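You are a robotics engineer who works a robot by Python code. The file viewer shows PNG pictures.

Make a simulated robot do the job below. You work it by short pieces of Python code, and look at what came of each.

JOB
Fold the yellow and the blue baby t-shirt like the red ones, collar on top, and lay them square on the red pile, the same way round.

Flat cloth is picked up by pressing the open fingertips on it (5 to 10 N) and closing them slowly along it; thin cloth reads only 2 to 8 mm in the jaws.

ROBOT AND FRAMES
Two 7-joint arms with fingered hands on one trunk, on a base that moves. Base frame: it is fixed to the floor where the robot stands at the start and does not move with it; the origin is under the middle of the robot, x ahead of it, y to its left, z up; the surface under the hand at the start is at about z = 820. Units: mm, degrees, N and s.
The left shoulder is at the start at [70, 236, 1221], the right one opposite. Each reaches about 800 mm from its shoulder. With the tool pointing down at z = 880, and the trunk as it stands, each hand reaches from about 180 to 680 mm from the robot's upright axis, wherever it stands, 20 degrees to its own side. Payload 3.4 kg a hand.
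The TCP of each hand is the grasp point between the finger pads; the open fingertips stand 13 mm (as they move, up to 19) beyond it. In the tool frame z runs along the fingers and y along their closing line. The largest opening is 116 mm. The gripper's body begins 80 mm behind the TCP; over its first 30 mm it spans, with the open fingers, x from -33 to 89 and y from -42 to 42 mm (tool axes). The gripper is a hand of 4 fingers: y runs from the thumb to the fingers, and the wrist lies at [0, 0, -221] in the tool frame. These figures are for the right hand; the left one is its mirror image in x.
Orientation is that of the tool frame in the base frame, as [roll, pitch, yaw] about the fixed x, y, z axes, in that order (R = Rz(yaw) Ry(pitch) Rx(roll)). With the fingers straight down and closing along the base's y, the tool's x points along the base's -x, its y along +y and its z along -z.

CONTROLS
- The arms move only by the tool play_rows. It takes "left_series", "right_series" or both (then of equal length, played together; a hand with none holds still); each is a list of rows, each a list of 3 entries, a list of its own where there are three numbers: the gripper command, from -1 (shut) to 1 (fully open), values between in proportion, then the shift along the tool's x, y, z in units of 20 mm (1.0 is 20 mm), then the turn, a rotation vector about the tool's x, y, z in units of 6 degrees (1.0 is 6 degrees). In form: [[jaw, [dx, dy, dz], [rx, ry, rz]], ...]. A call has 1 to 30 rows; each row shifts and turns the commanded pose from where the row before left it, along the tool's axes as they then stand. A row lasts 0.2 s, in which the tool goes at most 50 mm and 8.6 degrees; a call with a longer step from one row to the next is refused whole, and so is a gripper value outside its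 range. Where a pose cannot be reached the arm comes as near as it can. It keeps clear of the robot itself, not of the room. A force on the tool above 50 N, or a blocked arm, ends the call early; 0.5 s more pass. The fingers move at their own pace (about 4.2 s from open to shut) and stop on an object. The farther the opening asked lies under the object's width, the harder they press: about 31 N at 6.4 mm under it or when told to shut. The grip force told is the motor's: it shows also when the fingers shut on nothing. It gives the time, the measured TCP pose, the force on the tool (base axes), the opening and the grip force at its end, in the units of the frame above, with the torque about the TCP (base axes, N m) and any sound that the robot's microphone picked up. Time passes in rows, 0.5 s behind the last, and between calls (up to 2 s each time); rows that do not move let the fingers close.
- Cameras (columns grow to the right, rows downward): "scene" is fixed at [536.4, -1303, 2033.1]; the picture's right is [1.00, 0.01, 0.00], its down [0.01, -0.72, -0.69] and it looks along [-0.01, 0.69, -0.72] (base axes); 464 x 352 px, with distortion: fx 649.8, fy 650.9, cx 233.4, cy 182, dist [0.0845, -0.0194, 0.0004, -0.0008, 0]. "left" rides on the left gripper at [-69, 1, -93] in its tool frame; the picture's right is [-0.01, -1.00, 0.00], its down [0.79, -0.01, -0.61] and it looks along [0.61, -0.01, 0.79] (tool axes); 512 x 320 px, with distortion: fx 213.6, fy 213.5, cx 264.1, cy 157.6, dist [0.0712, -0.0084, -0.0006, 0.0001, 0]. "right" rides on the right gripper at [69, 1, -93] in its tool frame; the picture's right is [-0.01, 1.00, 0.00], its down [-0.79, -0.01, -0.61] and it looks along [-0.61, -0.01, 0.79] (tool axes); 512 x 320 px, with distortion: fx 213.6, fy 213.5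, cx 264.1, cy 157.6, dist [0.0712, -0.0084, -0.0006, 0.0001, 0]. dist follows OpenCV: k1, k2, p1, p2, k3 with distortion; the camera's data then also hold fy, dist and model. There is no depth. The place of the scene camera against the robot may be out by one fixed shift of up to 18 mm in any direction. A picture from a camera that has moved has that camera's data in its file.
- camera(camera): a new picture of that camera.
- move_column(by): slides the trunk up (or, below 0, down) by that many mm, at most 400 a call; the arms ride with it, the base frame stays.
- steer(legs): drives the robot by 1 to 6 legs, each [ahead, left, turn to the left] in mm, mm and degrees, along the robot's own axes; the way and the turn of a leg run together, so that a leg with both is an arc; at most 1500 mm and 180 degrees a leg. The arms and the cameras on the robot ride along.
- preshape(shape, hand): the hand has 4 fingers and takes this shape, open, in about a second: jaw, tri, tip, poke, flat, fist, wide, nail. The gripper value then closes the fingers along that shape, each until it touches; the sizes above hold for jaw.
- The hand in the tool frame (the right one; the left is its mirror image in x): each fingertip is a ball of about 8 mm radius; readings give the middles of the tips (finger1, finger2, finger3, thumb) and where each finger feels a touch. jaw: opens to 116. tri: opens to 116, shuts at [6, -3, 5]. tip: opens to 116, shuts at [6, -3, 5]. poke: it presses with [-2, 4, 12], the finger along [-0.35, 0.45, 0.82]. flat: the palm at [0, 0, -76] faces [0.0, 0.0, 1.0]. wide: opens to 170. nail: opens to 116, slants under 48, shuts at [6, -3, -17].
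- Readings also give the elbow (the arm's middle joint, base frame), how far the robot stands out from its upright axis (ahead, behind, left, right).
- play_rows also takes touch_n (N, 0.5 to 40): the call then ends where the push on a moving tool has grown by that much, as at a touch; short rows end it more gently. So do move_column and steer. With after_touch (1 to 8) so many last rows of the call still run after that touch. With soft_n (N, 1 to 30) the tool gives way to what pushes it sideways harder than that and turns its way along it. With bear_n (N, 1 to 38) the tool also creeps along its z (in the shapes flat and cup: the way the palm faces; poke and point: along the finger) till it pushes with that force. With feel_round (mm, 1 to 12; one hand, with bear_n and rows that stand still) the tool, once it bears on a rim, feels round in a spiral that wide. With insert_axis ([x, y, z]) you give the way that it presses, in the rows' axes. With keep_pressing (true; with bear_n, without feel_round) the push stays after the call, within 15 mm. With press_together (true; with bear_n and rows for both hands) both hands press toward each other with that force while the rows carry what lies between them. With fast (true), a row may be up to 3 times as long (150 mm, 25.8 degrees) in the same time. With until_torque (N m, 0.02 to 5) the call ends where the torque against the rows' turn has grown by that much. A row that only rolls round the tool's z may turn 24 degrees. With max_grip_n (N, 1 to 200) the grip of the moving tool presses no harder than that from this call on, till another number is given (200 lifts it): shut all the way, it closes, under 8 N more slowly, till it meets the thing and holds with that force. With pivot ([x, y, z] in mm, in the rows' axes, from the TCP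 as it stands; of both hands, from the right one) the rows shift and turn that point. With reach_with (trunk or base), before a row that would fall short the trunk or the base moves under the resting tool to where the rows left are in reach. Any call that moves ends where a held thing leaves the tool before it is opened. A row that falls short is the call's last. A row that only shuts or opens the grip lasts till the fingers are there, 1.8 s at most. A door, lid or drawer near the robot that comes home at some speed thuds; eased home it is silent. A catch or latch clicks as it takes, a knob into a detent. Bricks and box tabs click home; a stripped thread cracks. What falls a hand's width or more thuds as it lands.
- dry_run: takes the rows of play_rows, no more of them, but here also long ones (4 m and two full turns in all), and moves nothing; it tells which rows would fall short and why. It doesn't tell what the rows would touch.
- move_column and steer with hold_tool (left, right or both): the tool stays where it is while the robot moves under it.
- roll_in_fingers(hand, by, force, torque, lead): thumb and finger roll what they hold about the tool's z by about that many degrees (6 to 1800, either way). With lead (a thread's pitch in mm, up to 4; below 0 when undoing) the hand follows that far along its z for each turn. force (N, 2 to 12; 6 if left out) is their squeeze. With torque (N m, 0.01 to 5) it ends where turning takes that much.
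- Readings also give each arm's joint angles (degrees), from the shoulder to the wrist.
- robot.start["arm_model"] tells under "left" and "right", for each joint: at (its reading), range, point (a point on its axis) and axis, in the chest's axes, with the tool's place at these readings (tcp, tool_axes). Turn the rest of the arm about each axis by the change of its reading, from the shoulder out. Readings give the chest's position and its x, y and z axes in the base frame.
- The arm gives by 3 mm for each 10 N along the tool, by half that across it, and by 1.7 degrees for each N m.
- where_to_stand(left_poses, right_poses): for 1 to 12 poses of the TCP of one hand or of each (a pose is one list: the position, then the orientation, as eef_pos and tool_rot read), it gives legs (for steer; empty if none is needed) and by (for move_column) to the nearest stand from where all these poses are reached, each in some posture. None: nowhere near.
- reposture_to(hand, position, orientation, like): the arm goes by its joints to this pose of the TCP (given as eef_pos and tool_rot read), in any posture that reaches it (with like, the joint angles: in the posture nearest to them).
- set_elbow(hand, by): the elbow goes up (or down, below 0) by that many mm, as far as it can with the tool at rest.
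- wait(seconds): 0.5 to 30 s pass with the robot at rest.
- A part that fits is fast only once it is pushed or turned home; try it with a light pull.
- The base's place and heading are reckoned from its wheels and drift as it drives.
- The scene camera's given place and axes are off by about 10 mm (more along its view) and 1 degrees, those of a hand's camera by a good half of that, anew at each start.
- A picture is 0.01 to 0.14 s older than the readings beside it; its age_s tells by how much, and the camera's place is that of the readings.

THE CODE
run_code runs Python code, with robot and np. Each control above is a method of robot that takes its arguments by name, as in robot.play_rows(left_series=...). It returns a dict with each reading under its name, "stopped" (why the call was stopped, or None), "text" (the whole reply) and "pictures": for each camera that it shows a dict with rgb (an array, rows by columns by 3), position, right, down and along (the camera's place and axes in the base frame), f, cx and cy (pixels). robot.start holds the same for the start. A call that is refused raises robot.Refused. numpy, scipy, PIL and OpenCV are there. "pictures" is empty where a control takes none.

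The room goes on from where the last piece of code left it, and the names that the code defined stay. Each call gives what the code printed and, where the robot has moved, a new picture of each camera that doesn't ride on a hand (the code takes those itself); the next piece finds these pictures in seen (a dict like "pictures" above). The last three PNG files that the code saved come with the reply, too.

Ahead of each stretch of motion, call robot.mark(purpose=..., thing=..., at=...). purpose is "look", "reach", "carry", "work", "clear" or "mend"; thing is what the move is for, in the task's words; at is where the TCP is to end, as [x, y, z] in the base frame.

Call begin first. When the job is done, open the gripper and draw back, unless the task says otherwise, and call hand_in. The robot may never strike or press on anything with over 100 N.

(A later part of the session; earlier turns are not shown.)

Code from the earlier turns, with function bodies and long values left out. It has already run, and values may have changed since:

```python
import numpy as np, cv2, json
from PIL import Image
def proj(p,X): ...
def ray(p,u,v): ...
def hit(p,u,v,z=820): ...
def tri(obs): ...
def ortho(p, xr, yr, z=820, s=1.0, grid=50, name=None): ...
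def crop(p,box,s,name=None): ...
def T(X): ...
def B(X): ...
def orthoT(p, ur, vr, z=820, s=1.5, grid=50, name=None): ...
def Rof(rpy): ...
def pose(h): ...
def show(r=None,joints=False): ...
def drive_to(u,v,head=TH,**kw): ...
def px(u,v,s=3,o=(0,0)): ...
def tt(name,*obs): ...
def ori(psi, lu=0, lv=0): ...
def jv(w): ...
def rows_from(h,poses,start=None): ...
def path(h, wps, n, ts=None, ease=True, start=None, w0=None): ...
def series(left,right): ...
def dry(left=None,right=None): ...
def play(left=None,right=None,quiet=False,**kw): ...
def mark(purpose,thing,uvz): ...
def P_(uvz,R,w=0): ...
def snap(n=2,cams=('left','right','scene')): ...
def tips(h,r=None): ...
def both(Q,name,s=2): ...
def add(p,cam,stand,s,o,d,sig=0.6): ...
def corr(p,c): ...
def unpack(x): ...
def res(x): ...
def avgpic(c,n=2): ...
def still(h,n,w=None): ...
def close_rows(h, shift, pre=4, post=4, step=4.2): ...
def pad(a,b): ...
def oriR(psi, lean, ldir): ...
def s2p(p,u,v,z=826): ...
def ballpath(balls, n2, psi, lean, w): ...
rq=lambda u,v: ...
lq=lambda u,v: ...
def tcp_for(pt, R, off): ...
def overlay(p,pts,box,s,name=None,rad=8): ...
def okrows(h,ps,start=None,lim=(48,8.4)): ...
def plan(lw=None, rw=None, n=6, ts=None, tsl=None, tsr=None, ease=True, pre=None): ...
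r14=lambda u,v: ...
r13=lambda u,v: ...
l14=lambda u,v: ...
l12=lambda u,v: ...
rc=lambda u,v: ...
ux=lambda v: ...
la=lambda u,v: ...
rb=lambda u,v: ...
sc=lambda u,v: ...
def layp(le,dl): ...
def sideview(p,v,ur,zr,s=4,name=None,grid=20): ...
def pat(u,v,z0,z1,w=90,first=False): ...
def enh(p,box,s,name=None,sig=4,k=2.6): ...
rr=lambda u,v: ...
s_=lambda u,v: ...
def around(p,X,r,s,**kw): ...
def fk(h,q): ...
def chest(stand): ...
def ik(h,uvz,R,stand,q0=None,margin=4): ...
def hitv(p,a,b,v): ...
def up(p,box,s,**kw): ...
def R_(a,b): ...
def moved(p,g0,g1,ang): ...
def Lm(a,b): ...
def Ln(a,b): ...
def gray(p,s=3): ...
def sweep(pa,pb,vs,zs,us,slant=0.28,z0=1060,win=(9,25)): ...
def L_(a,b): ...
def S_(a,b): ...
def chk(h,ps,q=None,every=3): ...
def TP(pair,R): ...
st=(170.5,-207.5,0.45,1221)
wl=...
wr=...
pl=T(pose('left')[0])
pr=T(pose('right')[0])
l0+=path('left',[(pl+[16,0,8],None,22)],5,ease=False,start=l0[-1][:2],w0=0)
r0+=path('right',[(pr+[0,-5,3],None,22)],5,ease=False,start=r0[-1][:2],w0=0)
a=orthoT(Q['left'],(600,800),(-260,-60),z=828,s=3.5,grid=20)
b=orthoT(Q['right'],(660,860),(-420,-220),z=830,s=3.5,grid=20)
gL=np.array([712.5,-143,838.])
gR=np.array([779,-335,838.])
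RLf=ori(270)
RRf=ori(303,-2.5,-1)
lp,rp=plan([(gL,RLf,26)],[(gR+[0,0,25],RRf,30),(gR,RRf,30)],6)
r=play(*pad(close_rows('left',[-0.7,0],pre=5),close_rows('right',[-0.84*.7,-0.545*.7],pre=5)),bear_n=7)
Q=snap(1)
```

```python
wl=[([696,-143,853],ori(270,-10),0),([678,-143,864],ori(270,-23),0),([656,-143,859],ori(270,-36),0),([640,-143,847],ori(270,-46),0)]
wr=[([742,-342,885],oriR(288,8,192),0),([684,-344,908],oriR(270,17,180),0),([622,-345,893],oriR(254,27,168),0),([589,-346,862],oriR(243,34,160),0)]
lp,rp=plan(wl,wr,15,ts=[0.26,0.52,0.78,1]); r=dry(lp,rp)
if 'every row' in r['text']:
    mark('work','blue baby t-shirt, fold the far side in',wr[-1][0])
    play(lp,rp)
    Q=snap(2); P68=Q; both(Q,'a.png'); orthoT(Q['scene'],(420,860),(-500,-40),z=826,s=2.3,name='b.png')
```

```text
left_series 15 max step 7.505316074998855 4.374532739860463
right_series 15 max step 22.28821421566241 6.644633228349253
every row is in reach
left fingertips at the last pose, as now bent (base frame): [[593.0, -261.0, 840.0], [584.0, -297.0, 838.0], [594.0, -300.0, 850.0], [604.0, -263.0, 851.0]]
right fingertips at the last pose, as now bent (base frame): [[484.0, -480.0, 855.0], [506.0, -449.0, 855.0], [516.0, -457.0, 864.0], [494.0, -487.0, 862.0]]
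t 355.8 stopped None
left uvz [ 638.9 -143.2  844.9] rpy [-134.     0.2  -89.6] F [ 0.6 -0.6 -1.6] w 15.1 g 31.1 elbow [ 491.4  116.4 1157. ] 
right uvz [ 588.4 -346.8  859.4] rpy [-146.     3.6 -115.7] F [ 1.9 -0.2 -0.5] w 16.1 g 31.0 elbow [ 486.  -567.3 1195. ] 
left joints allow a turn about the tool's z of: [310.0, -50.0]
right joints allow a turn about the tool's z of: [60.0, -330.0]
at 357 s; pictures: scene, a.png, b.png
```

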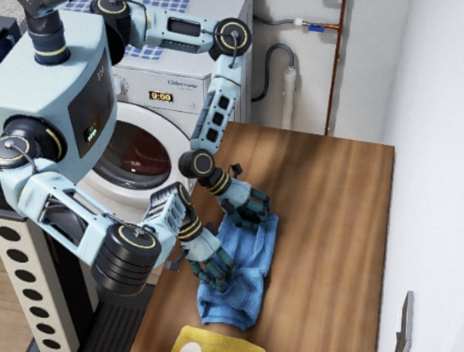

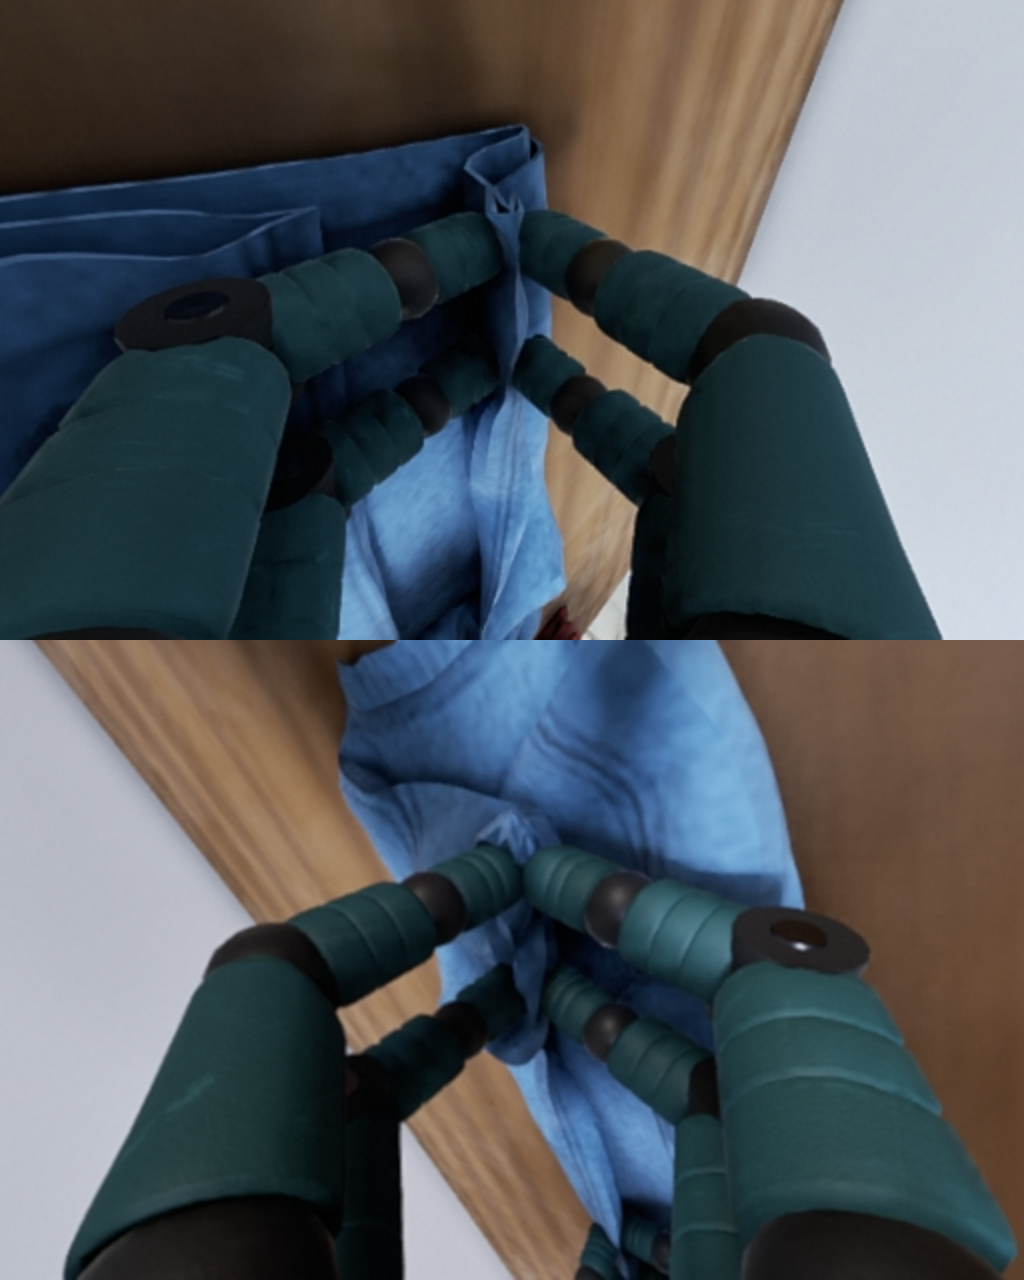

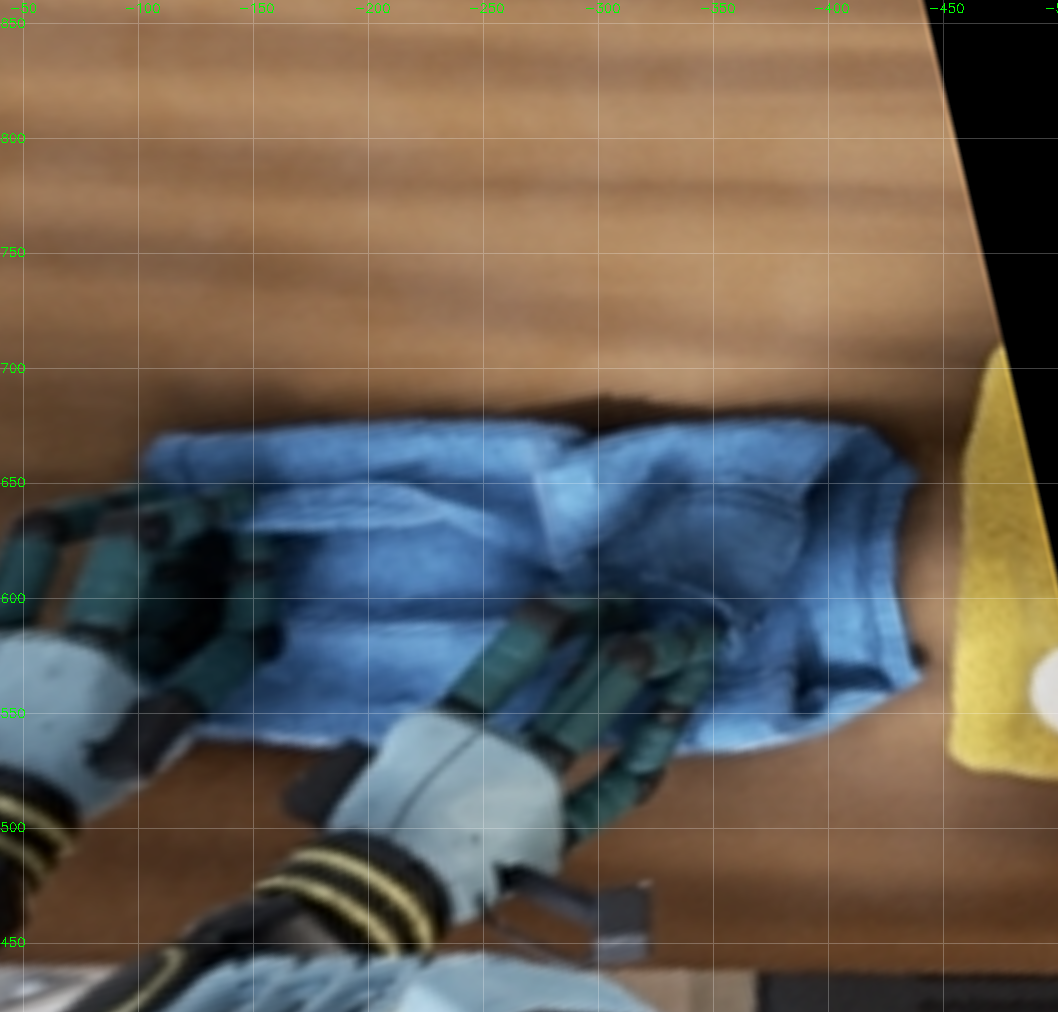

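```python
pl=T(pose('left')[0]); pr=T(pose('right')[0])
mark('clear','blue baby t-shirt, far side',pl+[-40,0,28])
l0=path('left',[(pl+[-11,3,2],None,0)],3); r0=path('right',[(pr+[-2,-7,0],None,0)],3)
l0+=path('left',[(pl+[-15,3,8],None,22)],5,ease=False,start=l0[-1][:2],w0=0); r0+=path('right',[(pr+[-4,-6,5],None,22)],5,ease=False,start=r0[-1][:2],w0=0)
lp,rp=plan([(pl+[-40,6,30],ori(270,-37),26),((590,10,985),ori(270,0,12),60)],[(pr+[-22,0,30],oriR(246,25,160),30),((604,-386,915),ori(270),96)],13,ts=[0.27,1],pre=(l0,r0))
play(lp,rp)
Q=snap(3); P69=Q; both(Q,'a.png')
a=orthoT(Q['left'],(490,720),(-470,-60),z=832,s=2.6); b=orthoT(Q['scene'],(490,720),(-470,-60),z=832,s=2.6)
Image.fromarray(np.vstack([a,b])).save('b.png')
```

```text
t 362.1 stopped None
left uvz [590.3   9.9 984.1] rpy [-179.9  -12.3  -90.1] F [ 1.2 -0.7  1. ] w 59.2 g 0.0 elbow [ 371.1  268.8 1244. ] 
right uvz [ 604.4 -385.5  914.7] rpy [-179.9    0.2  -90. ] F [0.2 0.3 0.2] w 98.4 g 0.1 elbow [ 446.3 -627.5 1242. ] 
left joints allow a turn about the tool's z of: [220.0, -120.0]
right joints allow a turn about the tool's z of: [110.0, -230.0]
at 362 s; pictures: scene, a.png, b.png
```

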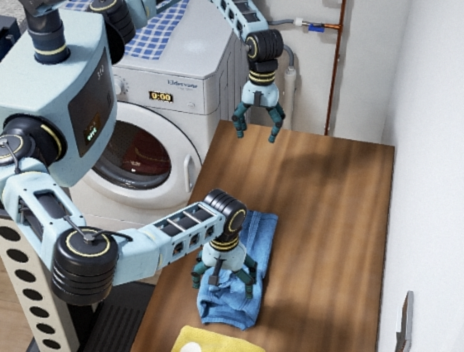

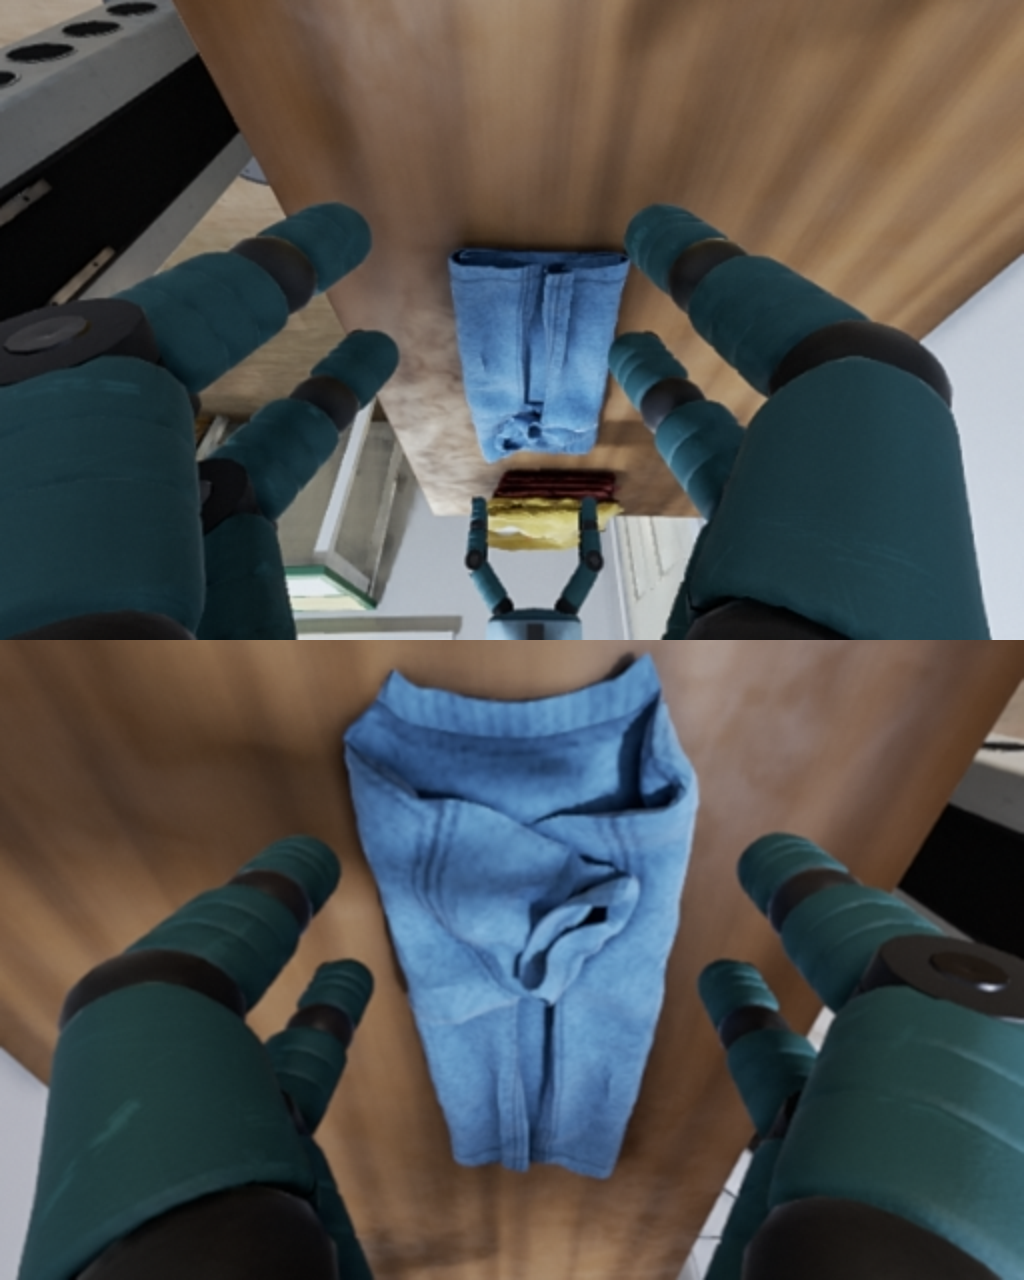

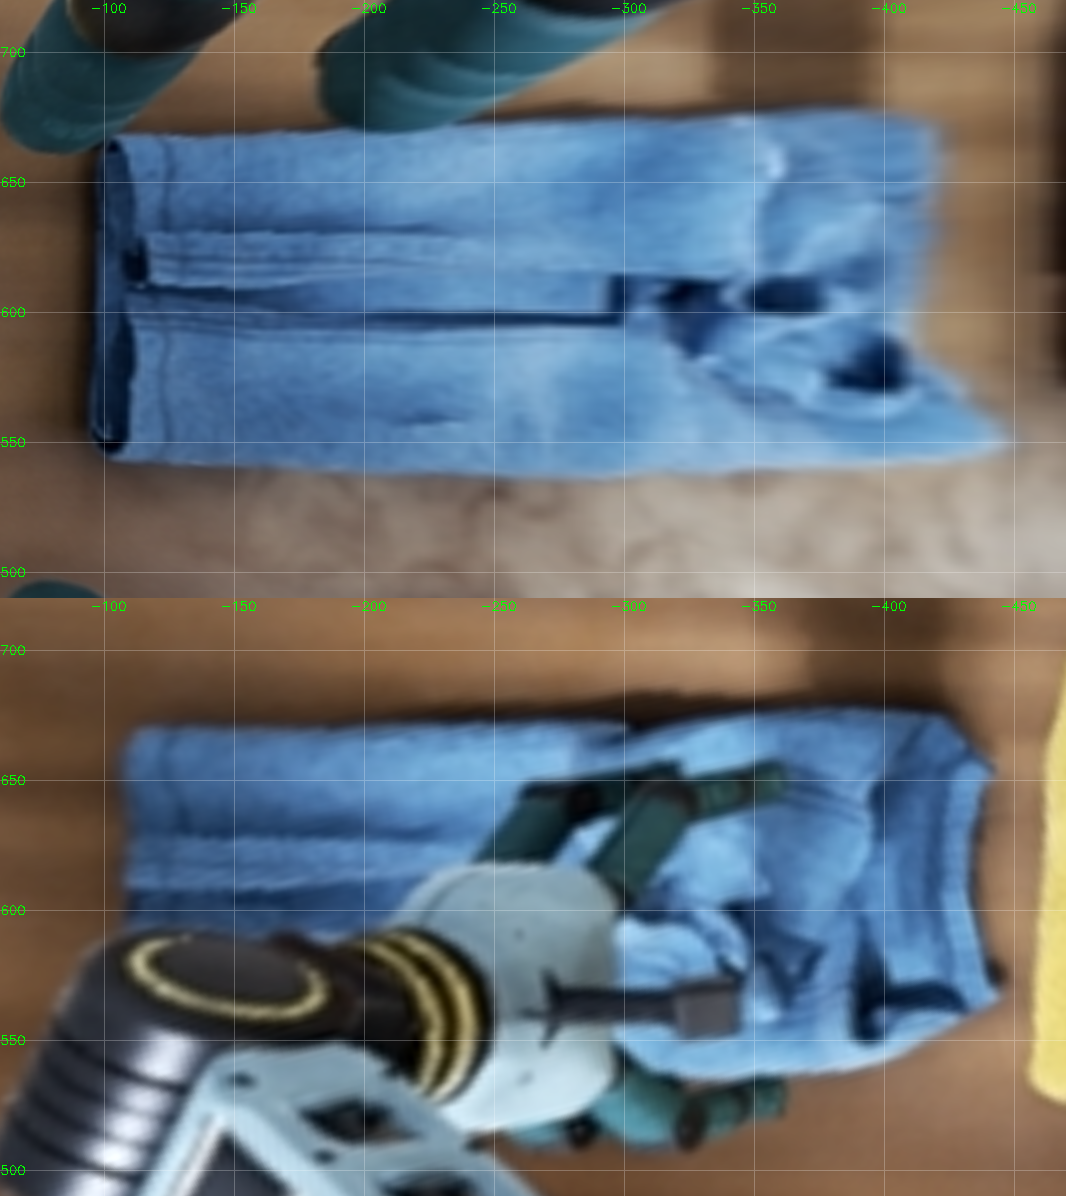

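```python
mark('work','blue baby t-shirt, press the shoulder folds flat',(607,-387,838))
_,rp=plan(None,[((607,-387,872),ori(270),92)],3); play(None,rp,quiet=True)
_,rp=plan(None,[((607,-387,833),ori(270),92)],7,ease=False); play(None,rp,touch_n=7)
Q=snap(2); P70=Q; both(Q,'a.png')
```

```text
right joints allow a turn about the tool's z of: [110.0, -230.0]
t 365.4 stopped None
left uvz [589.7   9.9 984.2] rpy [-179.8  -12.3  -90.2] F [ 0.9 -0.5  0.8] w 59.2 g 0.0 elbow [ 372.3  268.  1249. ] 
right uvz [ 606.7 -386.   836.2] rpy [-180.    -0.2  -90. ] F [ 1.1 -1.   6.9] w 91.0 g 0.0 elbow [ 461.5 -608.7 1210. ] 
right joints allow a turn about the tool's z of: [110.0, -230.0]
at 366 s; pictures: scene, a.png
```

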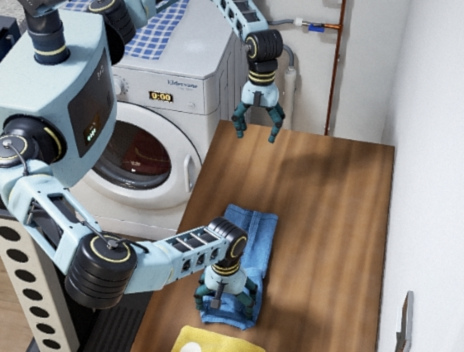

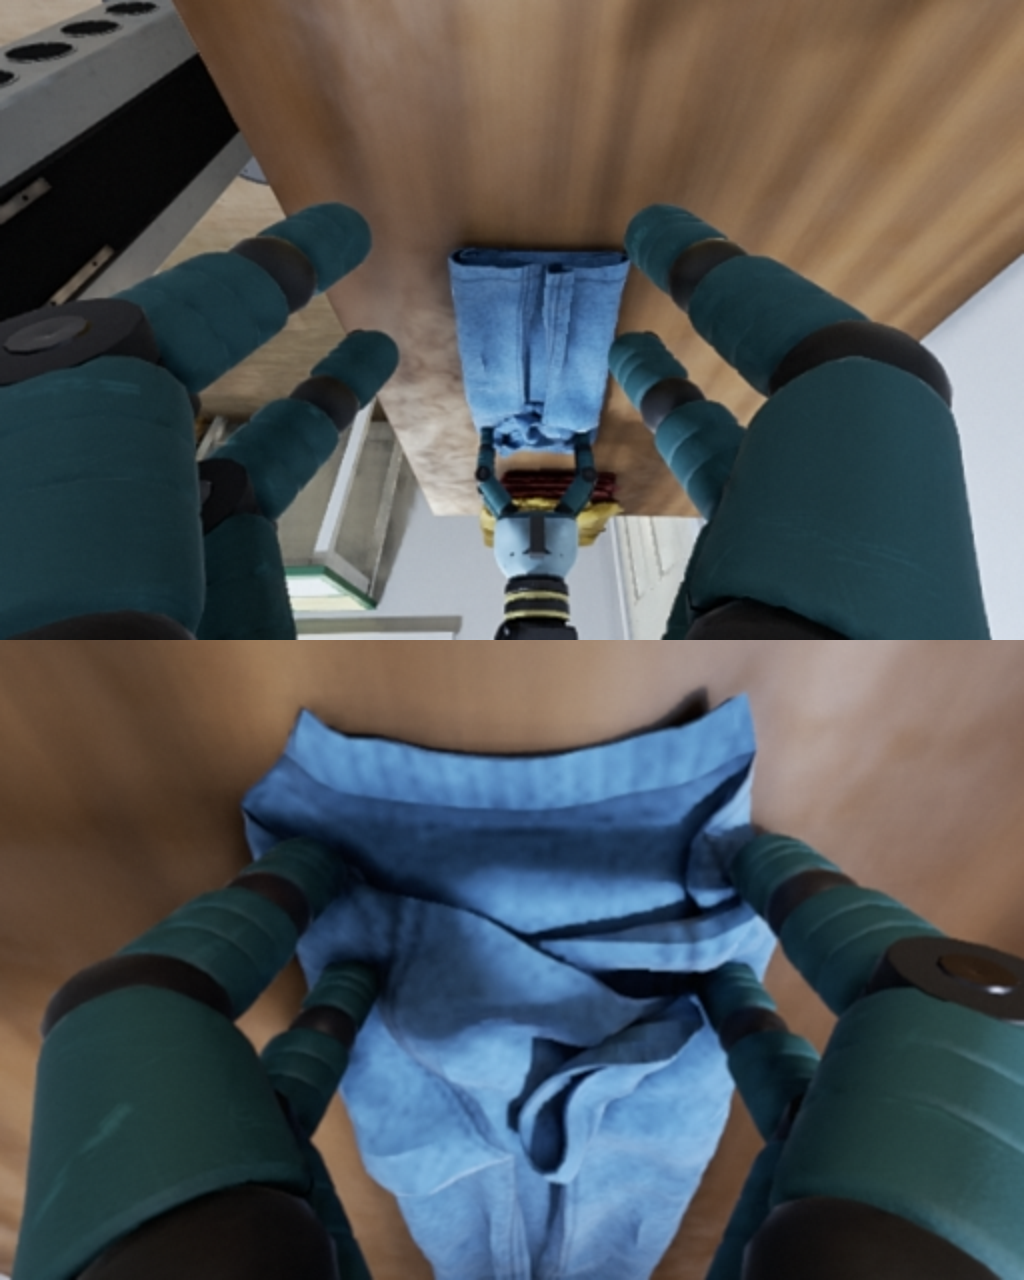

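```python
mark('reach','blue baby t-shirt, hem',(607,-122,880))
_,rp=plan(None,[((607,-384,880),ori(272),88),((607,-270,920),ori(312),60),((607,-122,882),ori(360),32)],14,ts=[.16,.55,1])
play(None,rp)
Q=snap(3); P71=Q; both(Q,'a.png')
a=orthoT(Q['right'],(520,700),(-220,-40),z=830,s=3.5,grid=20); b=orthoT(Q['left'],(520,700),(-220,-40),z=830,s=3.5,grid=20)
Image.fromarray(np.hstack([a,b])).save('b.png'); orthoT(Q['scene'],(490,720),(-470,-60),z=830,s=2.6,name='c.png');
```

```text
t 370.3 stopped None
left uvz [590.3  10.4 983.8] rpy [-179.9  -12.3  -90. ] F [ 1.2 -0.6  1.1] w 59.2 g 0.1 elbow [ 372.3  268.  1248. ] 
right uvz [ 607.4 -122.9  880.1] rpy [-179.9    0.1    0.2] F [ 0.3 -0.1  0.4] w 32.9 g 0.1 elbow [ 511.9 -399.6 1198. ] 
right joints allow a turn about the tool's z of: [180.0, -150.0]
at 370 s; pictures: scene, a.png, b.png, c.png
```

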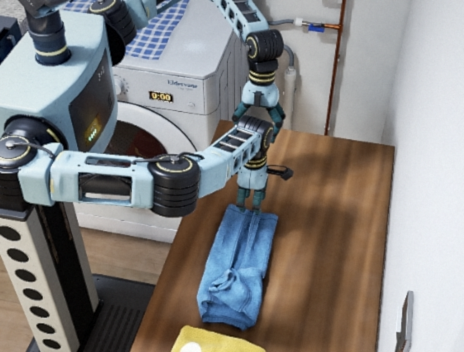

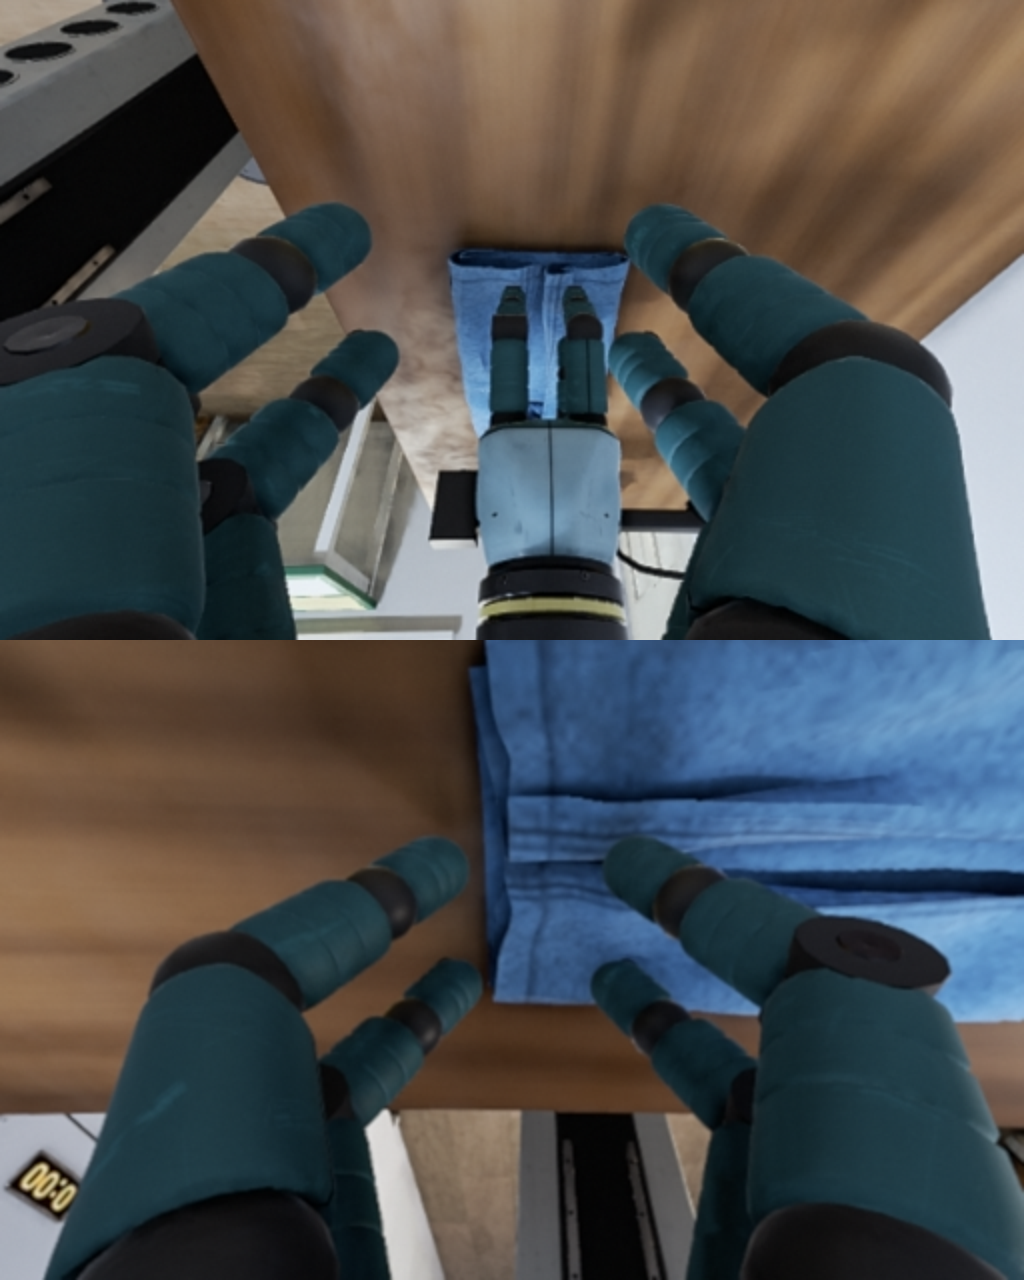

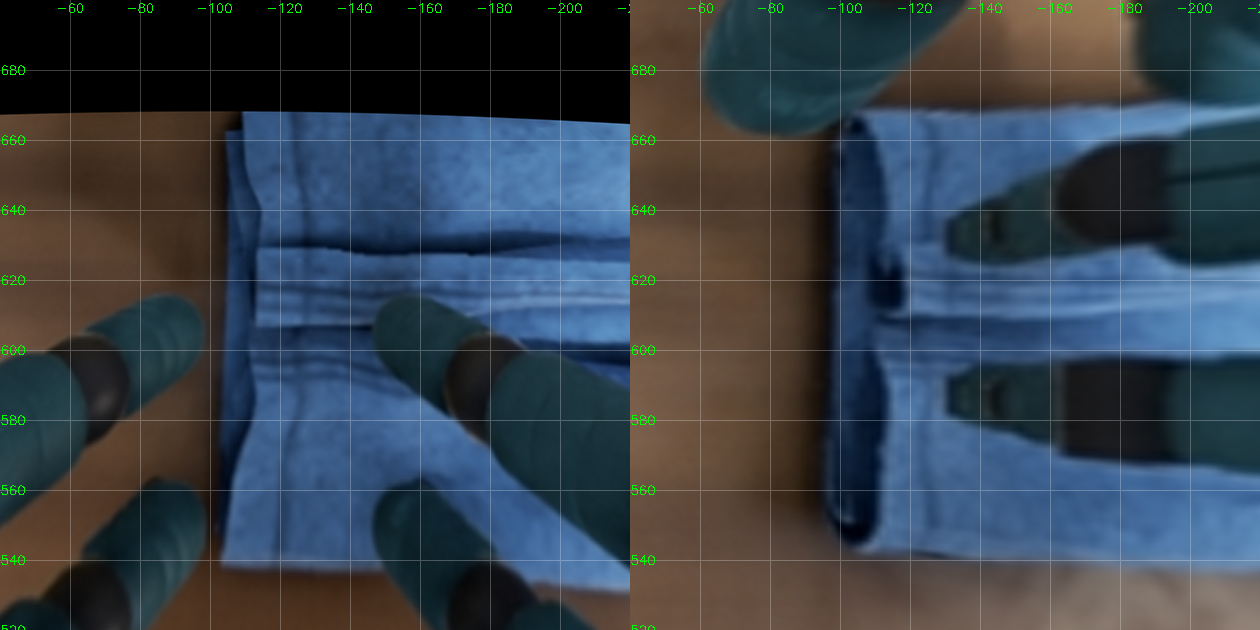

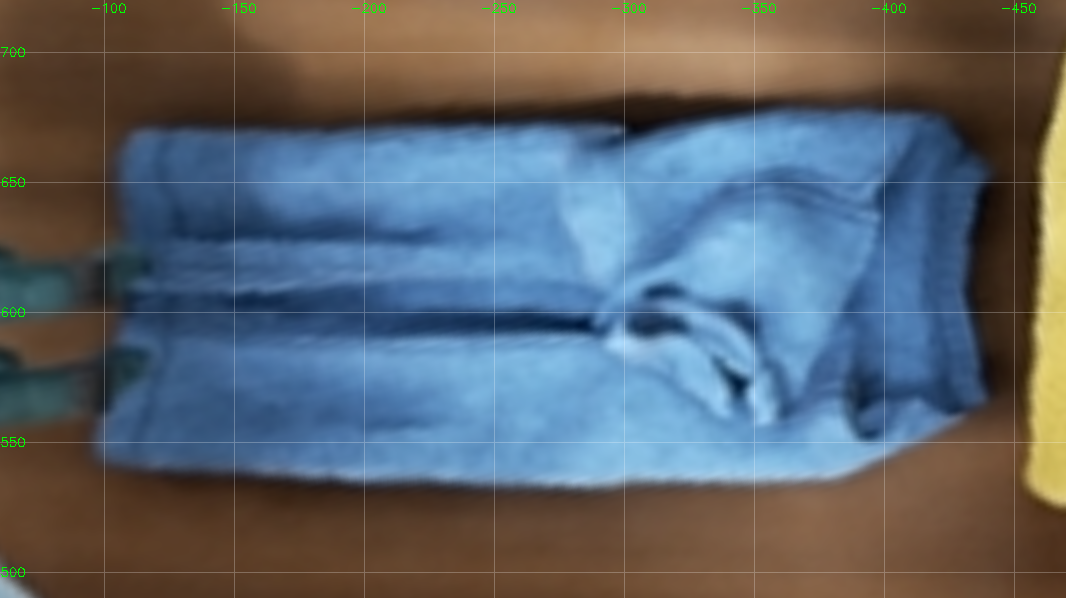

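```python
ims=[orthoT(globals()[k]['scene'],(460,700),(-250,170),z=830,s=1.9) for k in ('P25','P27','P29')]
Image.fromarray(np.vstack(ims)).save('b.png')
gR=np.array([606.5,-127,840.])
mark('reach','blue baby t-shirt, hem',gR)
_,rp=plan(None,[(gR,ori(360),34)],5); play(None,rp,quiet=True)
r=play(None,close_rows('right',[0,-0.8],pre=6),bear_n=7); print(r['right_fingertips'])
Q=snap(2); P72=Q; both(Q,'a.png'); orthoT(Q['scene'],(490,720),(-470,-60),z=830,s=2.6,name='c.png');
```

```text
right joints allow a turn about the tool's z of: [180.0, -150.0]
t 375.6 stopped None
left uvz [590.1  10.4 984.2] rpy [-179.8  -12.3  -90.2] F [ 1.2 -0.3  1.1] w 59.2 g 0.0 elbow [ 372.6  267.1 1248. ] 
right uvz [ 606.3 -137.8  834. ] rpy [-179.7    0.2    0.1] F [0.  2.3 6.9] w 17.2 g 31.1 elbow [ 510.1 -405.1 1175. ] 
right joints allow a turn about the tool's z of: [180.0, -150.0]
[[19.4, 5.8, -0.3], [-19.2, 7.7, 0.3], [-19.1, -8.1, 0.8], [19.2, -11.4, 1.1]]
at 376 s; pictures: scene, b.png, a.png, c.png
```

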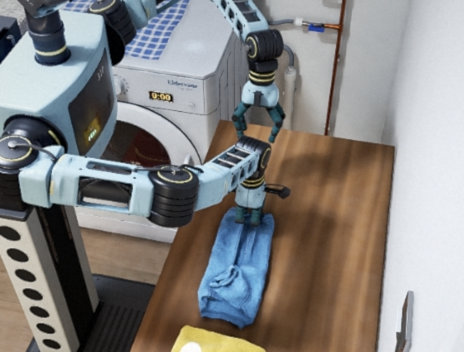

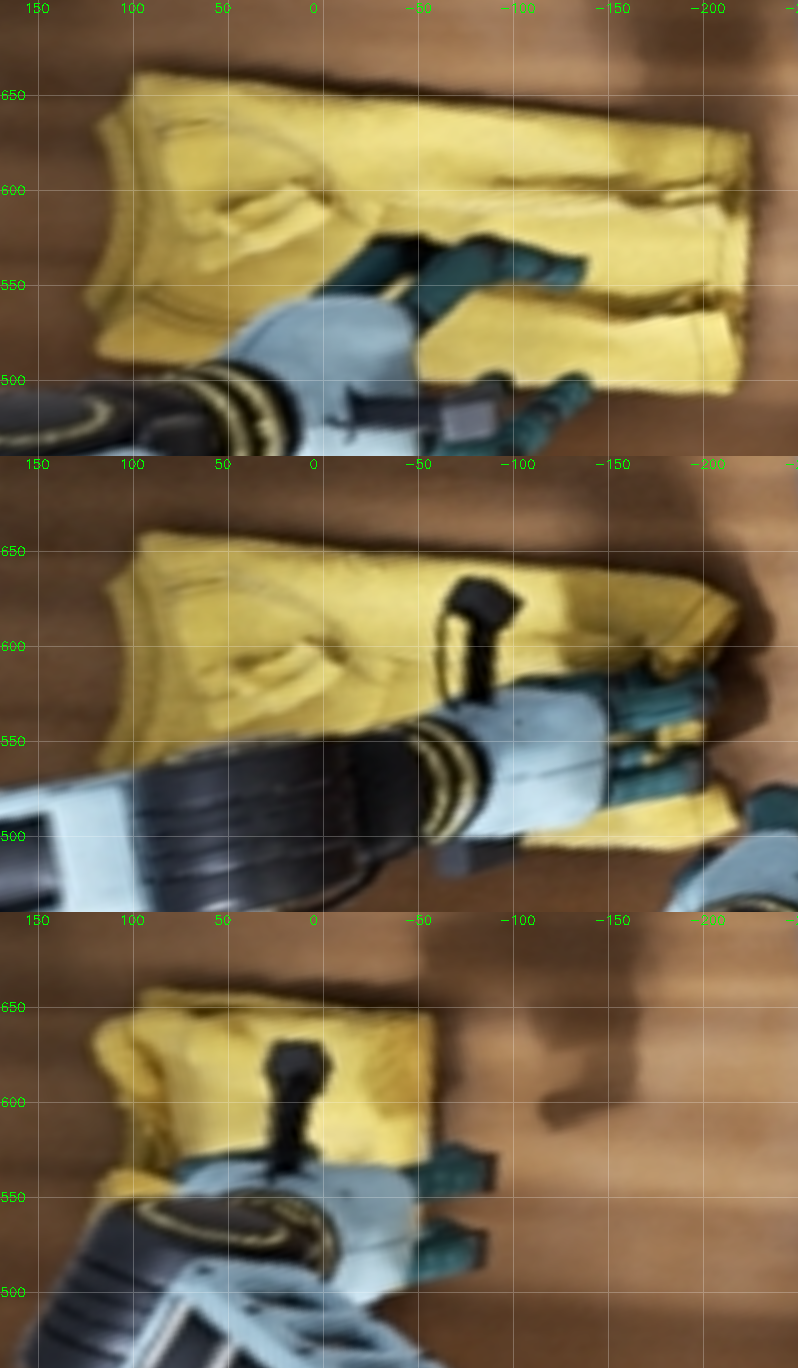

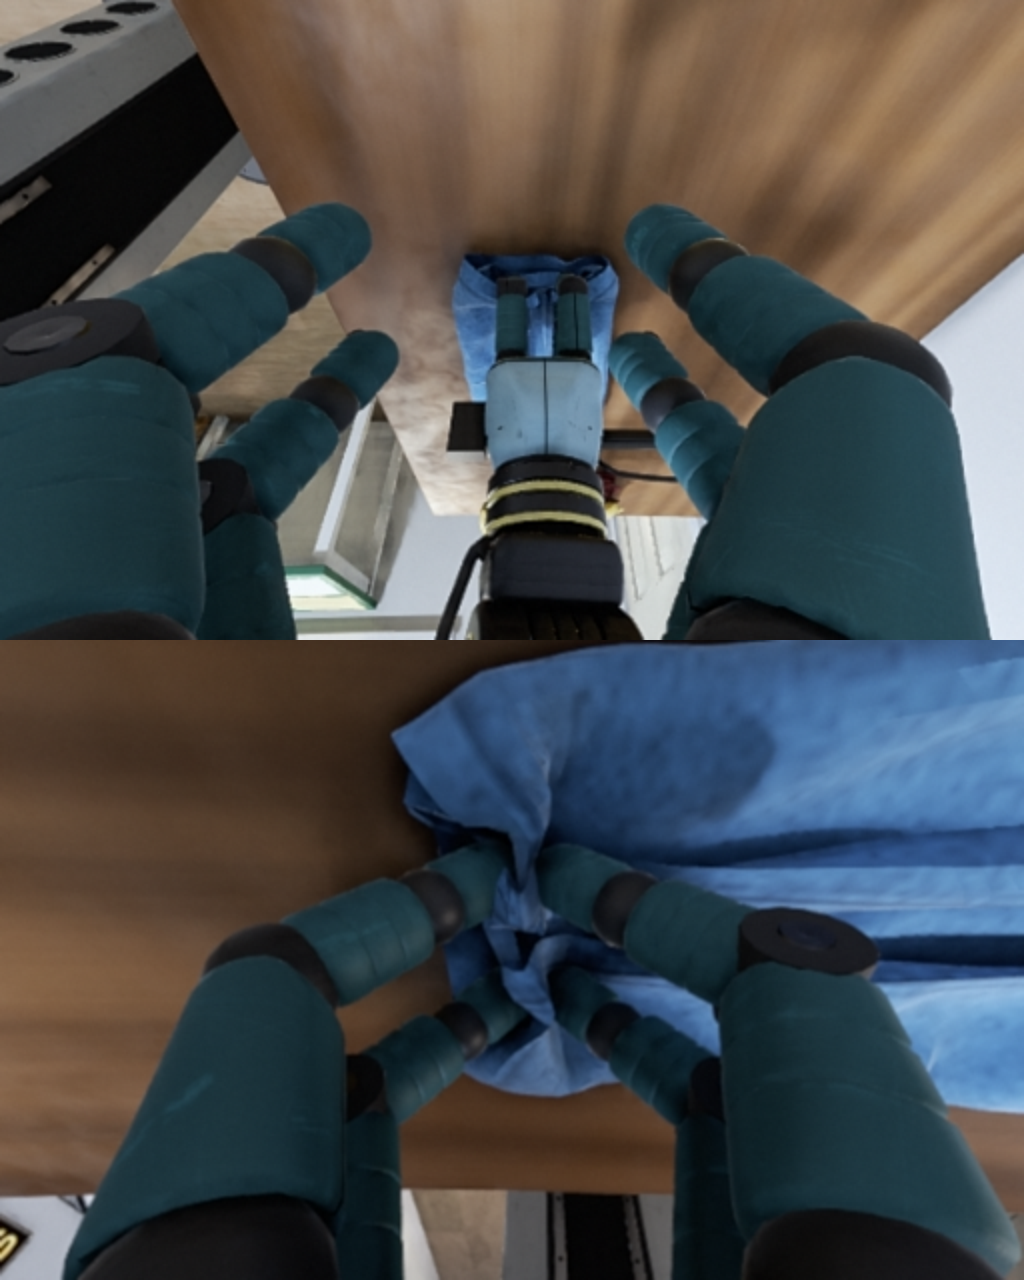

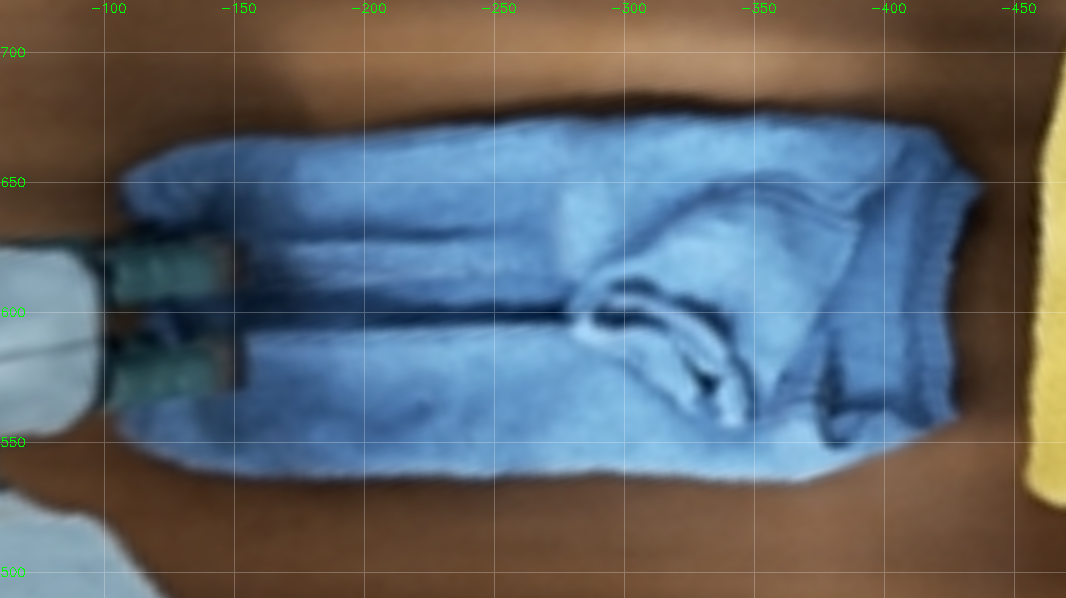

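```python
wr=[([606.5,v,z],ori(360,0,-le),0) for v,z,le in ((-172,894,9),(-258,943,19),(-342,916,29),(-391,864,35))]
_,rp=plan(None,wr,17,ts=[0.24,0.52,0.78,1]); r=dry(None,rp)
if 'every row' in r['text']:
    mark('work','blue baby t-shirt, fold the lower half up',wr[-1][0])
    play(None,rp)
    Q=snap(2); P73=Q; both(Q,'a.png'); orthoT(Q['left'],(490,720),(-470,-160),z=835,s=3,name='b.png')
```

```text
right_series 17 max step 29.09320067431388 2.9366966020272707
every row is in reach
right fingertips at the last pose, as now bent (base frame): [[523.0, -524.0, 859.0], [485.0, -517.0, 857.0], [488.0, -504.0, 866.0], [526.0, -510.0, 868.0]]
t 380.2 stopped None
left uvz [590.5   9.2 984.4] rpy [-179.9  -12.2  -90. ] F [1.2 0.1 1. ] w 59.2 g 0.1 elbow [ 372.3  268.  1247. ] 
right uvz [ 605.9 -391.5  862.5] rpy [-145.    -0.3   -0. ] F [0.5 0.5 0. ] w 16.6 g 31.3 elbow [ 378.8 -678.5 1177. ] 
right joints allow a turn about the tool's z of: [260.0, -100.0]
at 380 s; pictures: scene, a.png, b.png
```

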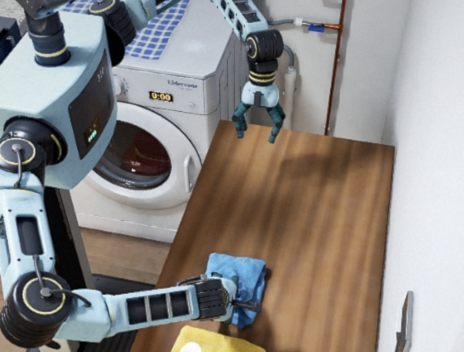

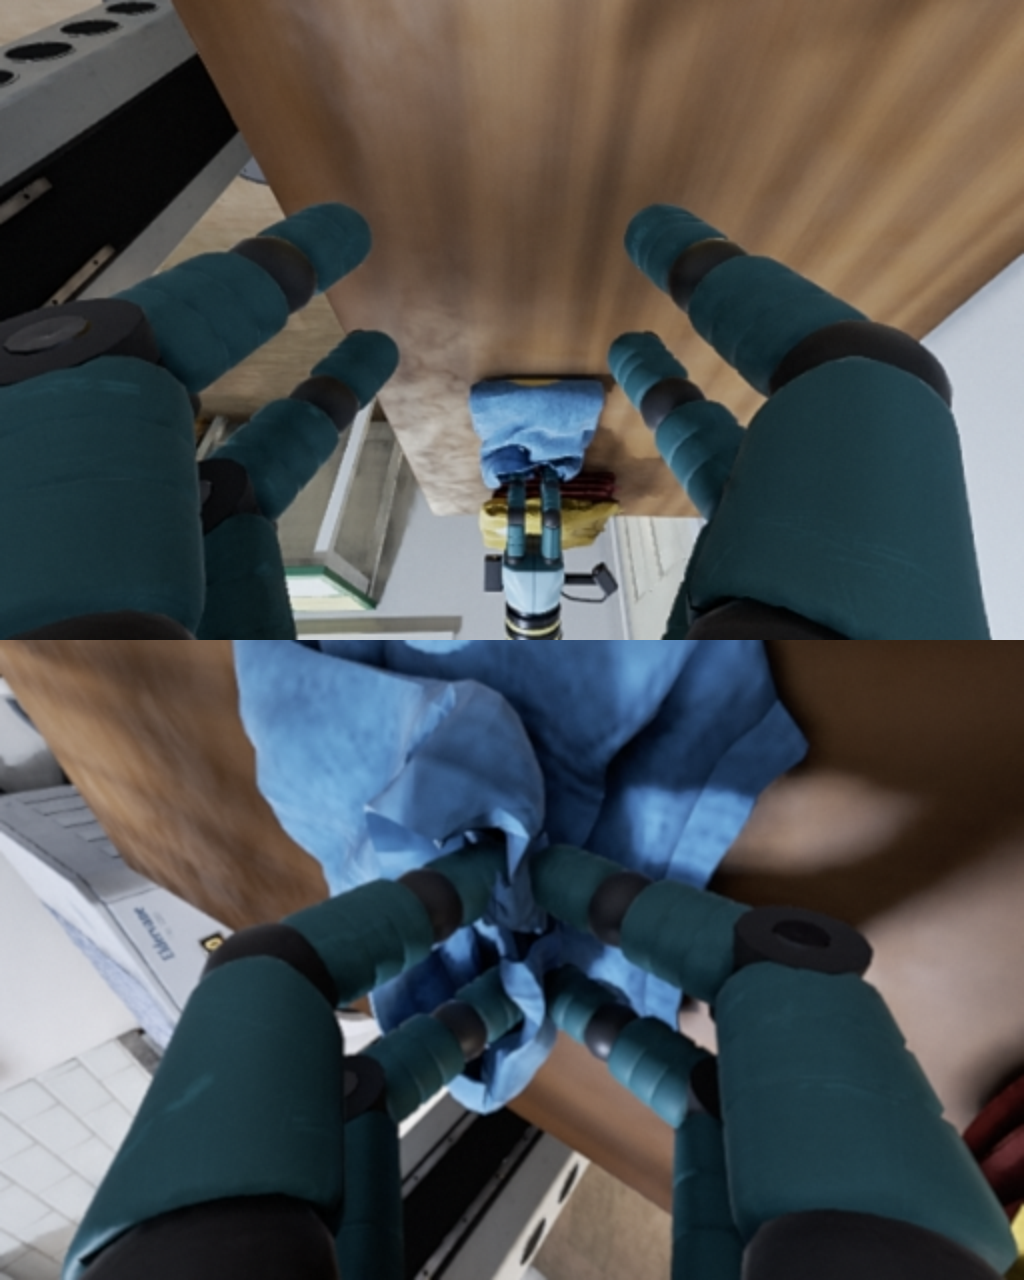

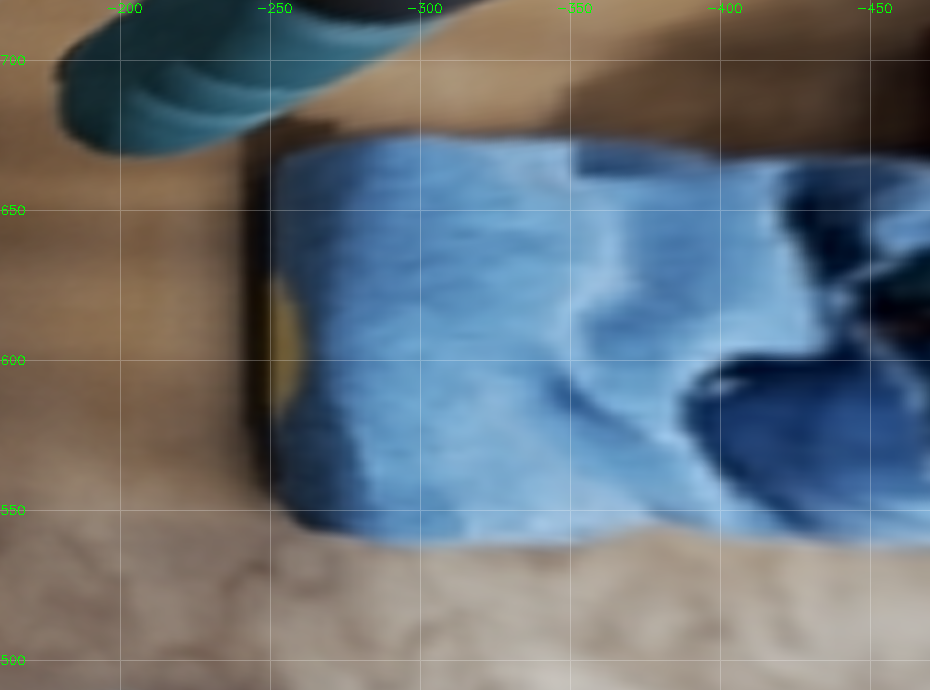

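```python
Q=snap(6); P73=Q
Image.fromarray(up(Q['left'],(225,178,315,268),11,k=1.0,sig=3)).save('a.png')
enh(Q['scene'],(185,240,285,340),10,'b.png',k=1.0,sig=3)
enh(Q['right'],(100,0,420,250),3,'c.png',k=1.0,sig=4)
```

```text
at 380 s; pictures: a.png, b.png, c.png
```

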